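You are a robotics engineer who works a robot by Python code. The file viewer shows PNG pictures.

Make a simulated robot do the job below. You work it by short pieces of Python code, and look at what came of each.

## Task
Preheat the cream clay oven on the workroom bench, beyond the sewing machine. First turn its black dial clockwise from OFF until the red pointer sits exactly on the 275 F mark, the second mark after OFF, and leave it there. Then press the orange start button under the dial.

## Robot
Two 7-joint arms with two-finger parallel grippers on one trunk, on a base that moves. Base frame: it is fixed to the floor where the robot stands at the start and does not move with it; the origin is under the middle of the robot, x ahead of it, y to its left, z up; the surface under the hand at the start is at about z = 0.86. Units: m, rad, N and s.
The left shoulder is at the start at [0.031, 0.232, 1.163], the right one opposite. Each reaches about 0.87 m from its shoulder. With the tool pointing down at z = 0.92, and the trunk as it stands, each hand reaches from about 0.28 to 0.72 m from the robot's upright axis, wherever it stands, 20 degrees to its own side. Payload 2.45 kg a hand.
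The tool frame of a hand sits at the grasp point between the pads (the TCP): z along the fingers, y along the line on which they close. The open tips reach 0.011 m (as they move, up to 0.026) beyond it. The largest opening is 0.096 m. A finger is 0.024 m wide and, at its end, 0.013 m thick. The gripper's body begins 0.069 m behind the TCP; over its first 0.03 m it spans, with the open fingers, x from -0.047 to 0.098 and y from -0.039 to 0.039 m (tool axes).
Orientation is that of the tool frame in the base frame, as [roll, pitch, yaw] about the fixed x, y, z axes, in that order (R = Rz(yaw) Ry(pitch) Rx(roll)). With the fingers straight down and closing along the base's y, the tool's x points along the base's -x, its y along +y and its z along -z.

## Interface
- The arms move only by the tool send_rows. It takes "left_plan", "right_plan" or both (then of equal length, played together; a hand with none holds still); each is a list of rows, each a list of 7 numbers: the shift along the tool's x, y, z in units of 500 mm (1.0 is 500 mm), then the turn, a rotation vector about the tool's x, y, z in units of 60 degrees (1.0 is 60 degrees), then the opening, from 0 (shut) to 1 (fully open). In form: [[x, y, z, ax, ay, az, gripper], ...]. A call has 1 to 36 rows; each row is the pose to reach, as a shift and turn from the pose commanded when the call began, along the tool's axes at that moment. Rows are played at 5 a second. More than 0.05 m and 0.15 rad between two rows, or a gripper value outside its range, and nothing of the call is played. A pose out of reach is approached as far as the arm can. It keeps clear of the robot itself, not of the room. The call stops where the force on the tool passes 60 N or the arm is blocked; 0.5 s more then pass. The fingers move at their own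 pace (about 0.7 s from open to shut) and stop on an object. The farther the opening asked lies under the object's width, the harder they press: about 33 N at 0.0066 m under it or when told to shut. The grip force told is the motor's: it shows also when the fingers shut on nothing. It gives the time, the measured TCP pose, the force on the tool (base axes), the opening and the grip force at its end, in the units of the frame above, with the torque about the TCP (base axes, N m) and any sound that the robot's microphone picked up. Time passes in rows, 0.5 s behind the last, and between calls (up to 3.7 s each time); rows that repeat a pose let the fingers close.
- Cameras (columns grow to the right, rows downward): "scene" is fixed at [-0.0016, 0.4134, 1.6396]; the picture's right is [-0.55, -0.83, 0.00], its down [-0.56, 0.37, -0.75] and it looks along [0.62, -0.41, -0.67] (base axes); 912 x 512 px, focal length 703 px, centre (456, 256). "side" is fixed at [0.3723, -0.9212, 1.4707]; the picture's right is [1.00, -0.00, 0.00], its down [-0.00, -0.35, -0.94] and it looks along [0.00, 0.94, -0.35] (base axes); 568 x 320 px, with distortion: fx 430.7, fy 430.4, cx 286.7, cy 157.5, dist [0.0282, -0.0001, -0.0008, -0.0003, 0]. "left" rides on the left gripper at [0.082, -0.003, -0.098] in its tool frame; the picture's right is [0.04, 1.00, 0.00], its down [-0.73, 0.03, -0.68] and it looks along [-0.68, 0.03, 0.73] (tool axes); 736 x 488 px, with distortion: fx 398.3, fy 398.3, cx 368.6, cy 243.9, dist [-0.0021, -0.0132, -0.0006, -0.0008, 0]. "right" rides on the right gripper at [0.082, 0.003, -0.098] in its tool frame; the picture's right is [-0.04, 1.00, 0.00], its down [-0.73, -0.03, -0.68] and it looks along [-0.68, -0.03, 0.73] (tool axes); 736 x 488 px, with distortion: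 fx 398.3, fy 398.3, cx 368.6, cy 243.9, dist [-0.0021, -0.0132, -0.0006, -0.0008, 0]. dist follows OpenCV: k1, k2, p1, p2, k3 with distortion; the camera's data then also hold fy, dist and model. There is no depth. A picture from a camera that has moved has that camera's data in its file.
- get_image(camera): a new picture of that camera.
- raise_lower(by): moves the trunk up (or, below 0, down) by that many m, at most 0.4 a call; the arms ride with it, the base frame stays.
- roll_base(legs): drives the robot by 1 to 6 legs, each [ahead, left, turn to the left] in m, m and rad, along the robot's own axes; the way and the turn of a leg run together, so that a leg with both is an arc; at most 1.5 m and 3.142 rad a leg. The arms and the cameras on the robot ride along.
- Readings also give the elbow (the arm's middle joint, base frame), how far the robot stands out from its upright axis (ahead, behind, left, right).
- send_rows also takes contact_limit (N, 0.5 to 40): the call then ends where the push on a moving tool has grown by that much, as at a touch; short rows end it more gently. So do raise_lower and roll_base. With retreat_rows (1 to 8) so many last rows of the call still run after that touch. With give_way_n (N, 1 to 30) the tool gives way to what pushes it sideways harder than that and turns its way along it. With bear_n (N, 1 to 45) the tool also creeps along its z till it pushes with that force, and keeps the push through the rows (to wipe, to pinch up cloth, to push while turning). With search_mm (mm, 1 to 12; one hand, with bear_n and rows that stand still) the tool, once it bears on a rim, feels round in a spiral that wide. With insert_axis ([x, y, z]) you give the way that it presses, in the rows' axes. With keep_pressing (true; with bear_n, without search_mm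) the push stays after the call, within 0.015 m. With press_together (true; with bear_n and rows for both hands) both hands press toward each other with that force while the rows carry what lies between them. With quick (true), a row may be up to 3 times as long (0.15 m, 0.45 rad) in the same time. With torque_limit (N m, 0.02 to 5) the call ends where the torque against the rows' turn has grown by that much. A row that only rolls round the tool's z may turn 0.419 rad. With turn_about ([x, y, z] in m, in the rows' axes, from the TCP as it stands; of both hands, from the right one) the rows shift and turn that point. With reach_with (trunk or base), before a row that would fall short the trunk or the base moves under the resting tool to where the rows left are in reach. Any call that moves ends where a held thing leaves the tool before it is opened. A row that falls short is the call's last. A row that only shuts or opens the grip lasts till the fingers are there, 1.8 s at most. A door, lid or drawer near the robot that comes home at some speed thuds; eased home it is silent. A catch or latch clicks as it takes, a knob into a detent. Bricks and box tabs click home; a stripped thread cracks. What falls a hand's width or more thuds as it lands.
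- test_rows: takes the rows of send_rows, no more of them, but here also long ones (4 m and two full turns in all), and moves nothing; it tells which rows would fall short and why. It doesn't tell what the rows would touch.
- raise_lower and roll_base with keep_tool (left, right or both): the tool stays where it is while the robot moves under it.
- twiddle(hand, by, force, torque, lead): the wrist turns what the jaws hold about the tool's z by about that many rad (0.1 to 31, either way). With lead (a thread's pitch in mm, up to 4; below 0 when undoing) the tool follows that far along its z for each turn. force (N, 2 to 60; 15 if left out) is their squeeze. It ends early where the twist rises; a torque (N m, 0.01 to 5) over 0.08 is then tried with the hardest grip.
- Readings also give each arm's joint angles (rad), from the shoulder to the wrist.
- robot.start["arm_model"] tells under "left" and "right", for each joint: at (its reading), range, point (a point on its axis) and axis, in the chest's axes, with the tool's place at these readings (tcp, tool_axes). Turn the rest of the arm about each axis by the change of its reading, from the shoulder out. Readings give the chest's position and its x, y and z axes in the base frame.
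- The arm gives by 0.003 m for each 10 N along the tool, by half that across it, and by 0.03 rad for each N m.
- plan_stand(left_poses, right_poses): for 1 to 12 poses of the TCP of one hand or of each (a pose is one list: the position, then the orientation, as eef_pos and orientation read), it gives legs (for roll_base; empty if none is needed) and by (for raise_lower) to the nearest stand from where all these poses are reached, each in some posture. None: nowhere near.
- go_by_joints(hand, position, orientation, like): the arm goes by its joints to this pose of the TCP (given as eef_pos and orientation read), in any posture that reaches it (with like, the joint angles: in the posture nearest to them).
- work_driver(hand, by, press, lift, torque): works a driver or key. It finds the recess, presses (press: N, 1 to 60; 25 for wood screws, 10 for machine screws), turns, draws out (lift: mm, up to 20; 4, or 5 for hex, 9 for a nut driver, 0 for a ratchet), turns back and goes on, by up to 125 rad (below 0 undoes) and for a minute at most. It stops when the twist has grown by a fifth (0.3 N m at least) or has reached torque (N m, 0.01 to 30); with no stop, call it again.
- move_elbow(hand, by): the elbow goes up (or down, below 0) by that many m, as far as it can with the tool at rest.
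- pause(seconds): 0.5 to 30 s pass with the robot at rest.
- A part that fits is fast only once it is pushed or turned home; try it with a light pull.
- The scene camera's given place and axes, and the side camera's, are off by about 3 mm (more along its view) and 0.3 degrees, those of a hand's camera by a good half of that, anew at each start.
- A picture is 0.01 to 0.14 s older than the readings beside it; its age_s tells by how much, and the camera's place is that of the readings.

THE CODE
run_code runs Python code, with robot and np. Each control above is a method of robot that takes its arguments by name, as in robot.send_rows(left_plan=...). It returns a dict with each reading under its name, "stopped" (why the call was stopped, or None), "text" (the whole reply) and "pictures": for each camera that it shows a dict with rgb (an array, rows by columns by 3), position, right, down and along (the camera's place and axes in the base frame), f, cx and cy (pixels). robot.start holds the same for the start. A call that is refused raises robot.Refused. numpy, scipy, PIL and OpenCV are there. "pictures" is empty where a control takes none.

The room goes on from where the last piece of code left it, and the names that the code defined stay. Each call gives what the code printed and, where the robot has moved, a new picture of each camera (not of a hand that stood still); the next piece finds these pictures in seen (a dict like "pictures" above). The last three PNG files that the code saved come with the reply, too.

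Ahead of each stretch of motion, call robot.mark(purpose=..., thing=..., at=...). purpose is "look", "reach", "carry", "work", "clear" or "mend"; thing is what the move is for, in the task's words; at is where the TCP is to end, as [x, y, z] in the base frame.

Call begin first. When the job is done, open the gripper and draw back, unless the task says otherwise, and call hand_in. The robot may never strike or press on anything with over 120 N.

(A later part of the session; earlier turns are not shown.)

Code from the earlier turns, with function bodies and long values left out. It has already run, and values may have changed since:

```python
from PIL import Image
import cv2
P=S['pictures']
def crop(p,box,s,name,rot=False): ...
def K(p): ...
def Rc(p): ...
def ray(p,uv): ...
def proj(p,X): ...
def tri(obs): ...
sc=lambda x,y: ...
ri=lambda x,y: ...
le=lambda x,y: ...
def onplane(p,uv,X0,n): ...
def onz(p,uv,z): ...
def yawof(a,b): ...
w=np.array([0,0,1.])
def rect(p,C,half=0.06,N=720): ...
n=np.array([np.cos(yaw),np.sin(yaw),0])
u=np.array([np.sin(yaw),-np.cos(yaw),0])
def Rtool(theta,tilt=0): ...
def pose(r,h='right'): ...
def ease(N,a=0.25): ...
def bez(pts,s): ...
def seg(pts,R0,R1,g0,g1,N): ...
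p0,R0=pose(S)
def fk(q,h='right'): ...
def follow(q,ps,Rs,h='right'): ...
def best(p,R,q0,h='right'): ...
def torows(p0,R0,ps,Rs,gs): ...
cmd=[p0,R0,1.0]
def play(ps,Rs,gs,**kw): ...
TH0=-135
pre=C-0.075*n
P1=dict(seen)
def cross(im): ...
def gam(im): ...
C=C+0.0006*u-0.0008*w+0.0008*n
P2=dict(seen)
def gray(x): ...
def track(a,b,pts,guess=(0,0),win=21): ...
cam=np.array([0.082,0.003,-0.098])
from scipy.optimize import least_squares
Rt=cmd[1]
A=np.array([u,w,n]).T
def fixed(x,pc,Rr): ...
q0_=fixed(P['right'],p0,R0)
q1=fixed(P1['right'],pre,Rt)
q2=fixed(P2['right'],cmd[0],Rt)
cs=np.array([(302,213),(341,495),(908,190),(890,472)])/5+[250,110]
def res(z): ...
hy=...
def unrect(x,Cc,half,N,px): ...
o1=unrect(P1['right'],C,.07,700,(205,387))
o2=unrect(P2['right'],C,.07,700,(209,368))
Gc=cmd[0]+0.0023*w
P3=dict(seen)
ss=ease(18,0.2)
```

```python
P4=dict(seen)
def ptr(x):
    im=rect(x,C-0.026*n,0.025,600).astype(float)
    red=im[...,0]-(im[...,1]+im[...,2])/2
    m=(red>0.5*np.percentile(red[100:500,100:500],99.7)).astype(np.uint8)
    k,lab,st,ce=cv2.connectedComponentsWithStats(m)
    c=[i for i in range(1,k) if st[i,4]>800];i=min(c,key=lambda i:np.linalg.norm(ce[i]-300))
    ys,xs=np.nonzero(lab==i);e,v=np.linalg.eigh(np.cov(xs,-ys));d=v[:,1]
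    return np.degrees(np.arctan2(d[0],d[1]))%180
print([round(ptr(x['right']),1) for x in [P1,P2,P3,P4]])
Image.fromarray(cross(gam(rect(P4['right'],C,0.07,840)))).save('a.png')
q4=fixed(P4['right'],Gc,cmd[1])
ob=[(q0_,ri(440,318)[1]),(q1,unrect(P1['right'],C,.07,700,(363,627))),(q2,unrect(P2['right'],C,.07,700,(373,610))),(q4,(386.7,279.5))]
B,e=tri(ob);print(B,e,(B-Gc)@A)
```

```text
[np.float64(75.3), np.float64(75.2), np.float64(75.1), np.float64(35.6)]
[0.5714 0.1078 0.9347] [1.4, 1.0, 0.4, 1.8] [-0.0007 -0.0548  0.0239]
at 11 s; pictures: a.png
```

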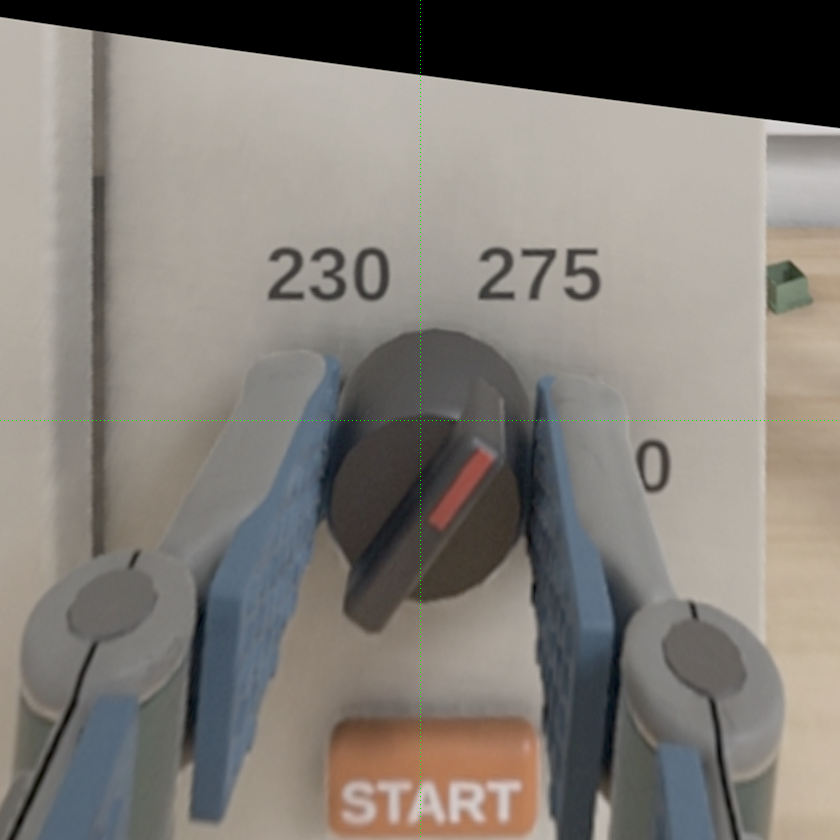

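```python
B=Gc-0.0010*u-0.0545*w+0.023*n
Rb=Rtool(0,15)
touch=B+0.002*w-0.026*Rb[:,2]-0.010*Rb[:,0]
pp=touch-0.014*n
ps,Rs,gs=seg([Gc,Gc-0.06*n,pp-0.04*n,pp],cmd[1],Rb,.46,.46,11)
gs=[.46,.46,.46,.46,.4,.25,.1,0,0,0,0]
for a,b in zip(ps,gs): print((a-Gc)@A,b)
t=robot.test_rows(right_plan=torows(cmd[0],cmd[1],ps+[touch+0.008*n],Rs+[Rb],gs+[0]));print(t['text'])
if 'every row' in t['text']:
    robot.mark(purpose='clear',thing='black dial',at=list(map(float,Gc)))
    r=play([Gc],[cmd[1]],[.46])
    robot.mark(purpose='reach',thing='orange start button',at=list(map(float,pp)))
    r=play(ps,Rs,gs)
```

```text
[-0.     -0.0002 -0.0054] 0.46
[-0.     -0.002  -0.0182] 0.46
[-0.0001 -0.007  -0.0312] 0.46
[-0.0003 -0.0144 -0.0404] 0.46
[-0.0004 -0.0231 -0.0457] 0.4
[-0.0006 -0.0323 -0.0471] 0.25
[-0.0007 -0.0411 -0.045 ] 0.1
[-0.0009 -0.0484 -0.0394] 0
[-0.001  -0.0535 -0.0308] 0
[-0.001  -0.0553 -0.0223] 0
[-0.001  -0.0554 -0.0187] 0
every row is in reach
clock: 12.2
left_eef_pos: [0.5015, 0.3429, 1.1975]
left_orientation: [-3.139, -0.002, 3.14]
left_ft_force: [0.3, 0.2, 0.1]
left_mean force: [0.1, -0.11, 0.26]
left_wrist_torque: [-0.02, 0.03, -0.04]
left_grip_width: 0.0962
left_grasp_force: 0.0
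left_joint angles: [-0.49, 2.452, 0.644, 1.435, 2.299, -1.573, 0.38]
left_elbow: [0.1963, 0.4367, 1.3832]
right_eef_pos: [0.5475, 0.1, 0.9911]
right_orientation: [-1.554, -1.476, -1.441]
right_ft_force: [-0.2, 0.0, -0.4]
right_mean force: [-0.26, -0.53, -0.21]
right_wrist_torque: [0.03, 0.01, 0.0]
right_grip_width: 0.0438
right_grasp_force: 0.0
right_joint angles: [1.95, -0.25, -2.409, 1.789, -2.861, 1.611, 2.606]
right_elbow: [0.3459, -0.1291, 1.2449]
right joints allow a turn about the tool's z of: [0.349, -5.76]
trunk travel left (down, up): [-0.33, 0.237]
robot x, y, heading: [0.0023, -0.0007, -0.001]
stands out: [0.577, 0.277, 0.52, 0.297]
chest position: [0.0169, 0.0028, 1.1613]
chest axes: [[0.9984, -0.0001, -0.0574], [0.0, 1.0, -0.0027], [0.0574, 0.0027, 0.9984]]
clock: 14.9
left_eef_pos: [0.5013, 0.3427, 1.1976]
left_orientation: [-3.139, -0.002, 3.14]
left_ft_force: [0.0, -0.2, 0.4]
left_wrist_torque: [-0.01, -0.01, 0.01]
left_grip_width: 0.0962
left_grasp_force: 0.1
left_joint angles: [-0.49, 2.452, 0.644, 1.435, 2.299, -1.573, 0.382]
left_elbow: [0.1963, 0.4367, 1.3832]
right_eef_pos: [0.5293, 0.0991, 0.9359]
right_orientation: [-3.131, -1.306, 0.136]
right_ft_force: [0.4, -0.6, 0.0]
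right_wrist_torque: [0.04, 0.01, 0.05]
right_grip_width: 0.0002
right_grasp_force: 26.7
right_joint angles: [1.874, -0.185, -2.332, 1.815, -2.766, 1.47, 2.412]
right_elbow: [0.3606, -0.1485, 1.2234]
right joints allow a turn about the tool's z of: [0.698, -5.585]
trunk travel left (down, up): [-0.33, 0.237]
robot x, y, heading: [0.0023, -0.0007, -0.001]
stands out: [0.557, 0.277, 0.52, 0.294]
chest position: [0.0167, 0.0027, 1.1616]
chest axes: [[0.9984, -0.0001, -0.057], [0.0, 1.0, -0.0027], [0.057, 0.0027, 0.9984]]
at 15 s; pictures: scene, right, side
```

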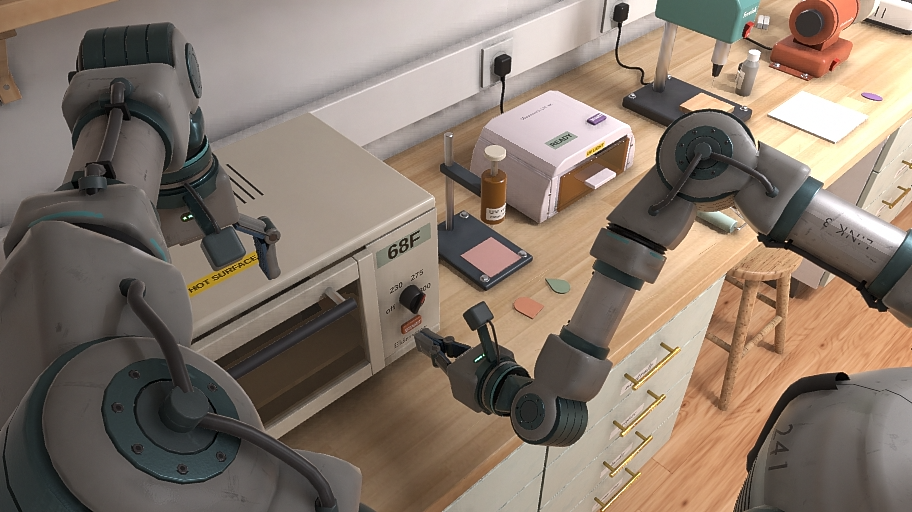

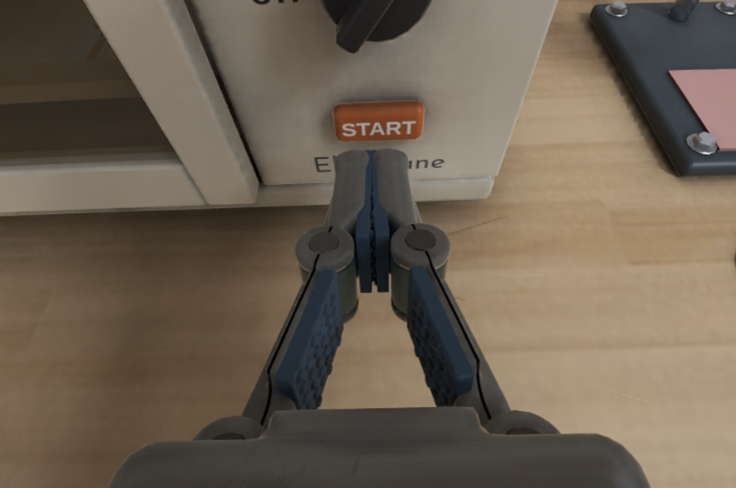

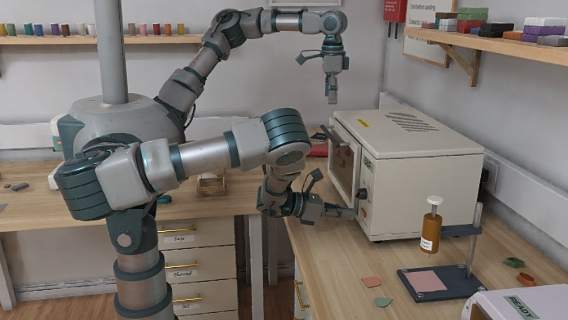

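```python
P5=dict(seen);q5=fixed(P5['right'],pp,Rb)
tip=onplane(q5,(371,150),pp+0.012*Rb[:,0],Rb[:,0]);print('tip in tool',Rb.T@(tip-pp))
Bx=onplane(q5,(379,129),B,n);print('button from tip',(Bx-tip)@A, proj(q5,B))
X,e=tri(ob[1:]+[(q5,(379,129))]);print((X-tip)@A,e)
crop(P5['scene'],(350,200,470,380),6,'a.png');crop(P5['side'],(320,175,400,245),10,'b.png')
```

```text
tip in tool [0.012  0.0005 0.0246]
button from tip [ 0.003  -0.0041  0.0148] [[369.5672 129.7804]]
[ 0.0012 -0.0052  0.0177] [1.1, 1.2, 0.4, 2.2]
at 15 s; pictures: a.png, b.png
```

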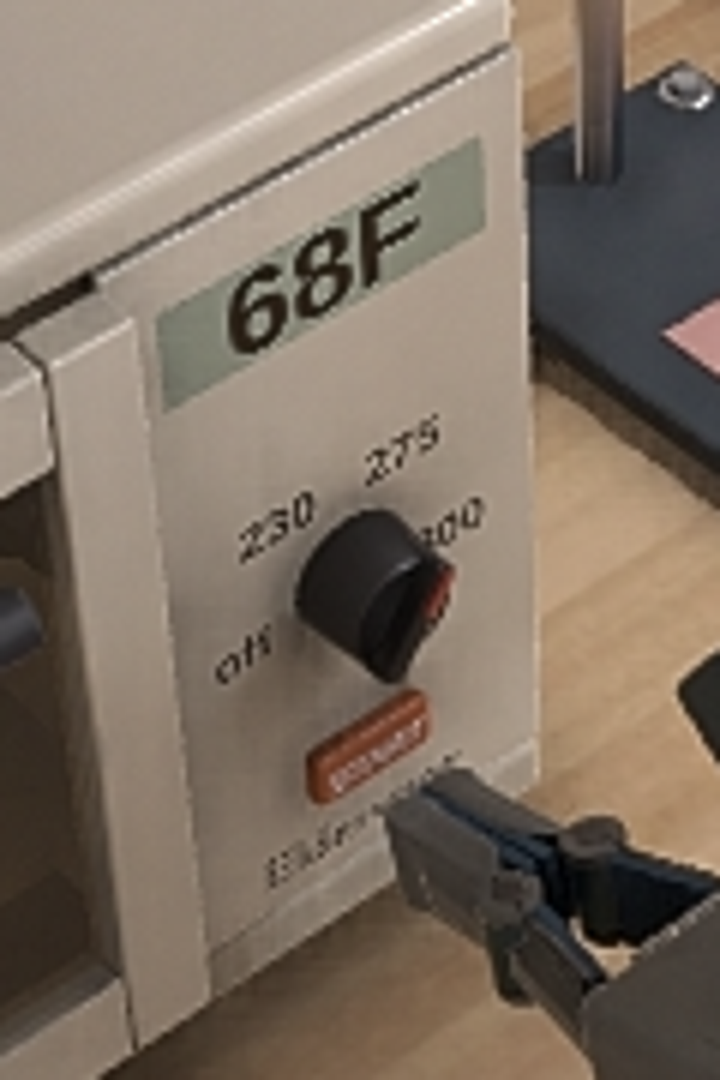

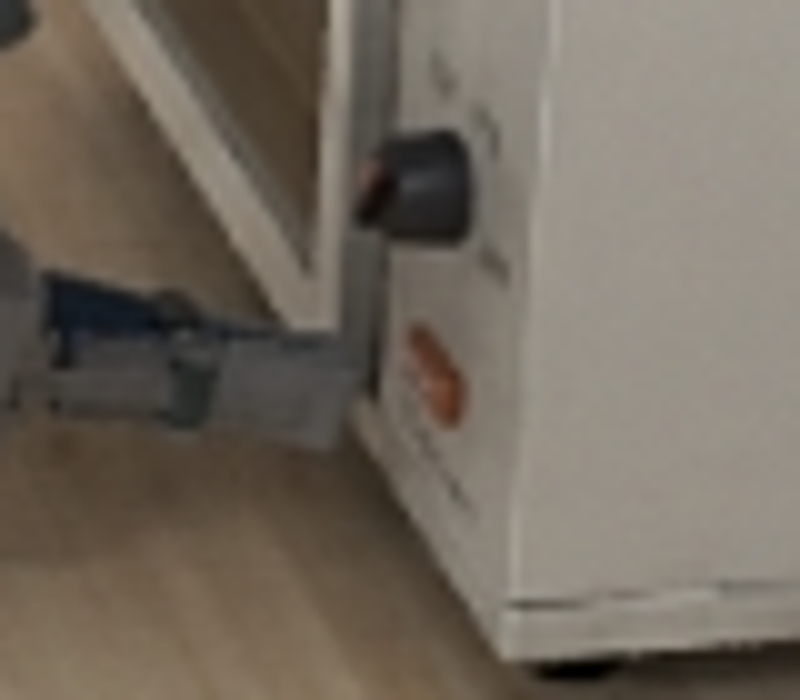

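```python
lat=0.0025*u-0.002*w
ds=[0.004,0.008,0.012,0.015,0.017,0.019,0.021,0.023,0.025,0.027,0.019,0.004]
ps=[pp+d*n+lat*min(1,(i+1)/3) for i,d in enumerate(ds)]
robot.mark(purpose='work',thing='orange start button: press',at=list(map(float,pp+0.021*n+lat)))
r=play(ps,[Rb]*len(ps),[0]*len(ps),contact_limit=10,retreat_rows=2)
print(r['stopped'])
```

```text
clock: 18.2
left_eef_pos: [0.5014, 0.3427, 1.1977]
left_orientation: [-3.139, -0.002, 3.14]
left_ft_force: [-0.2, -0.1, -0.3]
left_wrist_torque: [-0.01, 0.0, 0.01]
left_grip_width: 0.0962
left_grasp_force: 0.1
left_joint angles: [-0.492, 2.452, 0.644, 1.435, 2.299, -1.571, 0.382]
left_elbow: [0.1963, 0.4367, 1.3832]
right_eef_pos: [0.5363, 0.0977, 0.9337]
right_orientation: [-3.129, -1.308, 0.136]
right_ft_force: [0.8, -1.7, -0.5]
right_wrist_torque: [-0.02, 0.05, 0.03]
right_grip_width: 0.0002
right_grasp_force: 26.9
right_joint angles: [1.868, -0.18, -2.34, 1.796, -2.777, 1.45, 2.41]
right_elbow: [0.3589, -0.1488, 1.2221]
right joints allow a turn about the tool's z of: [0.698, -5.585]
a touch in row 11; it went on from row 12
trunk travel left (down, up): [-0.33, 0.236]
robot x, y, heading: [0.0024, -0.0007, -0.001]
stands out: [0.565, 0.277, 0.52, 0.294]
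chest position: [0.016, 0.0028, 1.1623]
chest axes: [[0.9984, -0.0001, -0.0568], [0.0, 1.0, -0.0026], [0.0568, 0.0026, 0.9984]]
heard: click
None
at 18 s; pictures: scene, right, side
```

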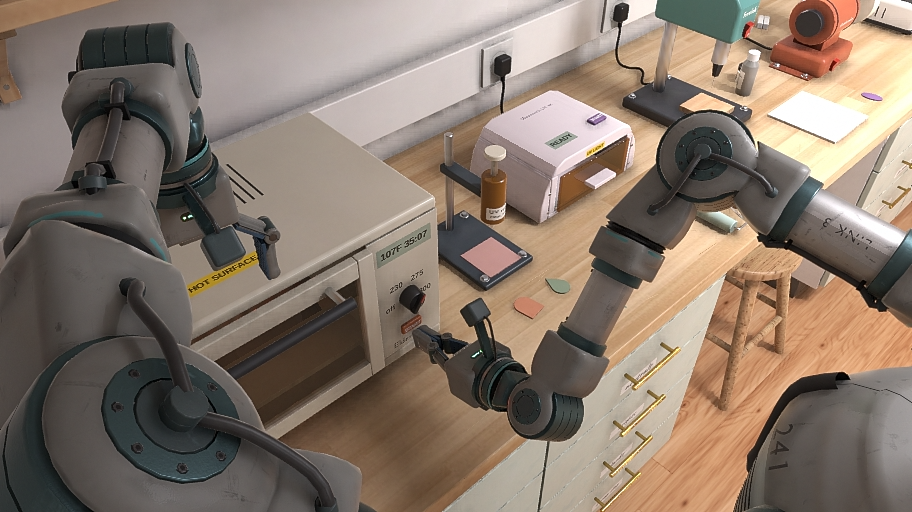

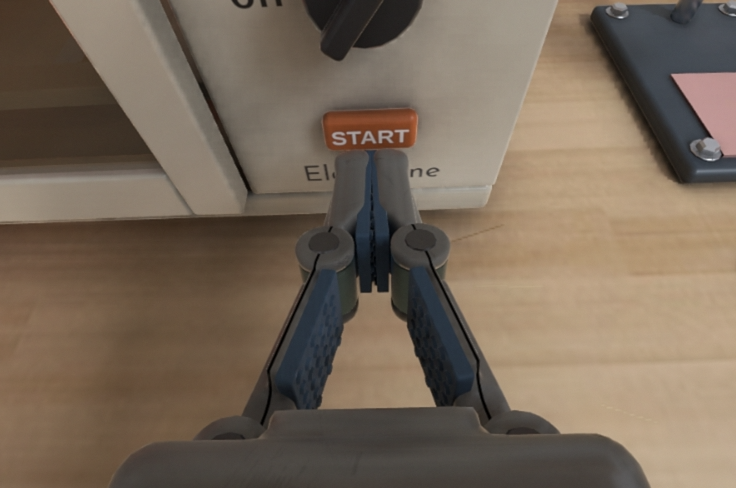

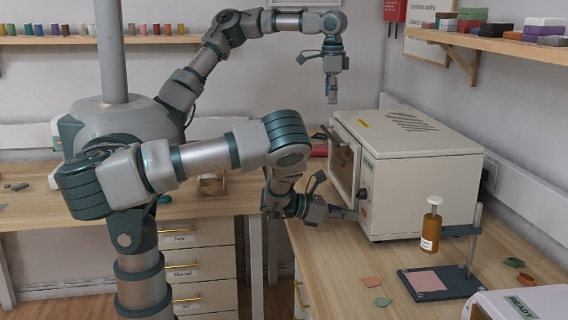

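```python
cmd[0]=pose(r)[0]
end=cmd[0]-0.09*n+0.08*w+0.02*u
ps,Rs,gs=seg([cmd[0],cmd[0]-0.07*n+0.01*w,end],Rb,Rb,0,1,9)
t=robot.test_rows(right_plan=torows(cmd[0],cmd[1],ps,Rs,gs));print(t['text'])
if 'every row' in t['text']:
    robot.mark(purpose='clear',thing='orange start button',at=list(map(float,end)))
    r=play(ps,Rs,gs)
    a=robot.get_image(camera='right')['pictures']['right'];b=robot.get_image(camera='scene')['pictures']['scene']
    Image.fromarray(gam(rect(a,C,0.07,700))).save('a.png');crop(b,(350,200,470,380),6,'b.png')
    print('pointer',ptr(a),'oven shift px',track(P['scene'],b,[(417,275),(332,295)]))
```

```text
every row is in reach
clock: 20.5
left_eef_pos: [0.5015, 0.3427, 1.1975]
left_orientation: [-3.139, -0.002, 3.14]
left_ft_force: [0.7, 0.2, 0.2]
left_wrist_torque: [-0.04, 0.02, -0.01]
left_grip_width: 0.0962
left_grasp_force: 0.0
left_joint angles: [-0.494, 2.452, 0.642, 1.435, 2.297, -1.571, 0.38]
left_elbow: [0.1954, 0.4379, 1.3843]
right_eef_pos: [0.451, 0.0656, 1.0131]
right_orientation: [-3.137, -1.303, 0.139]
right_ft_force: [0.4, -1.0, 0.9]
right_wrist_torque: [0.03, 0.02, 0.01]
right_grip_width: 0.0958
right_grasp_force: 0.1
right_joint angles: [2.051, -0.091, -2.178, 2.19, -2.637, 1.677, 2.416]
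right_elbow: [0.3478, -0.1775, 1.2884]
right joints allow a turn about the tool's z of: [0.873, -1.222]
trunk travel left (down, up): [-0.33, 0.236]
robot x, y, heading: [0.0023, -0.0007, -0.001]
stands out: [0.552, 0.277, 0.52, 0.291]
chest position: [0.0158, 0.0026, 1.1628]
chest axes: [[0.9984, -0.0001, -0.0565], [0.0, 1.0, -0.0025], [0.0565, 0.0025, 0.9984]]
pointer 35.93865234163204 oven shift px [[-0.0217 -0.0891]
 [ 0.0068 -0.0171]]
at 20 s; pictures: scene, right, side, a.png, b.png
```

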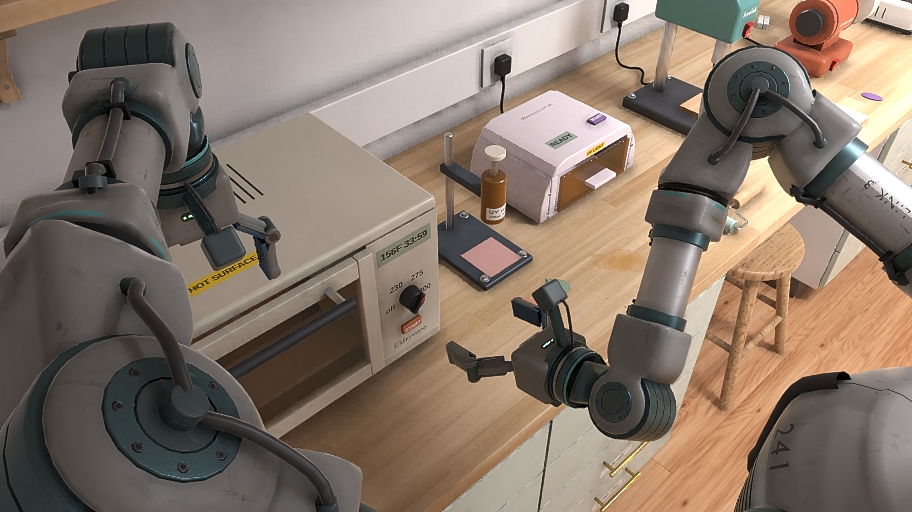

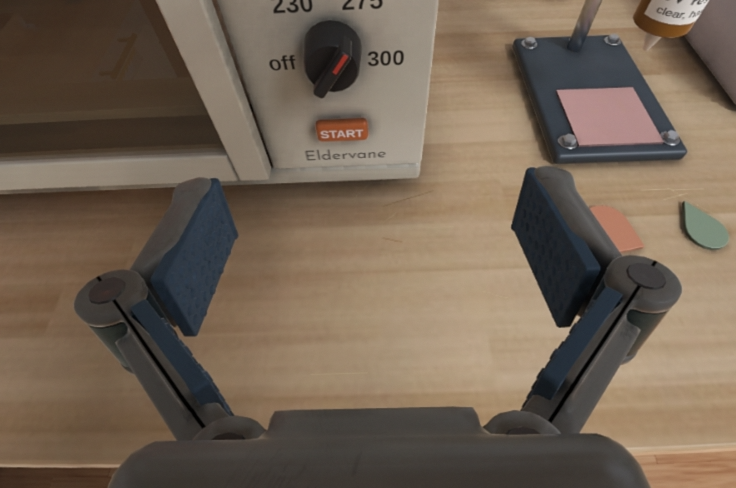

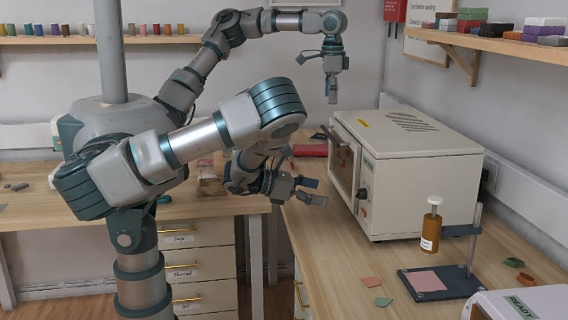

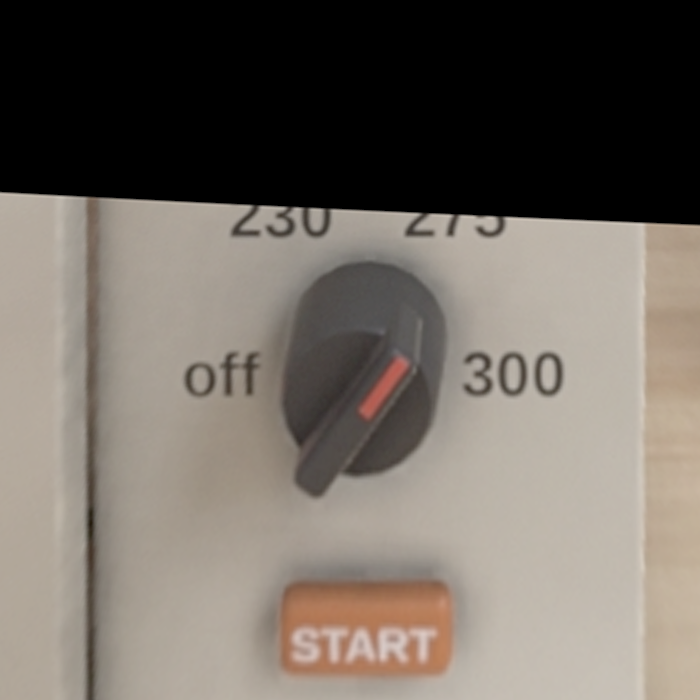

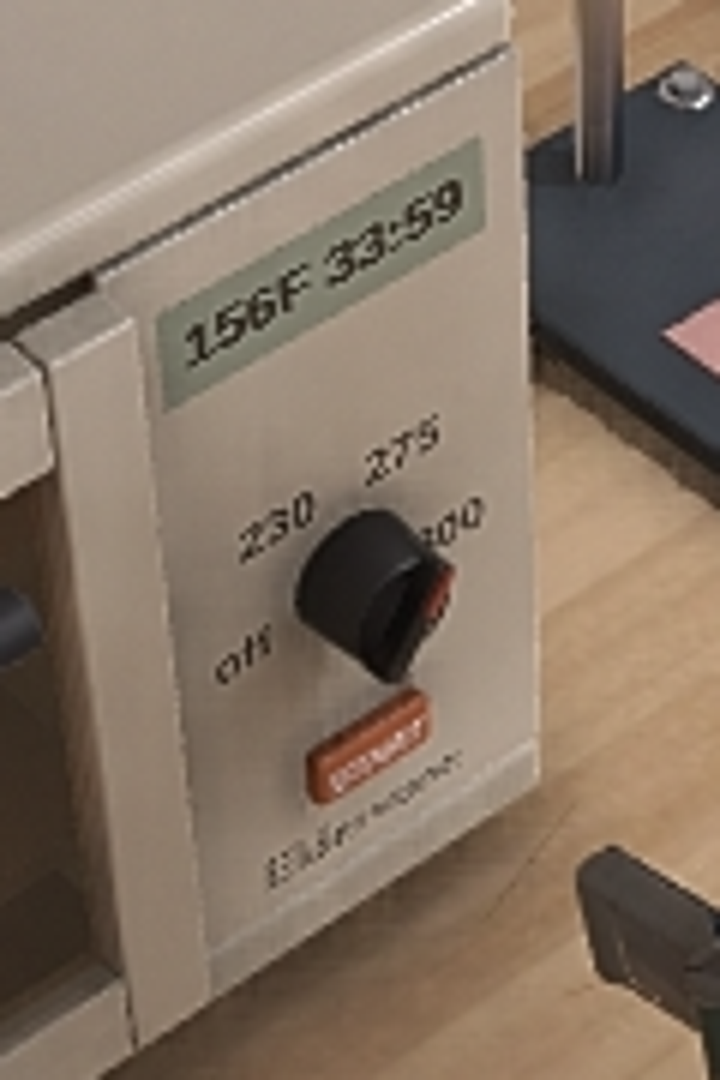

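Request:
hand_in()

```text
Handed in.
```

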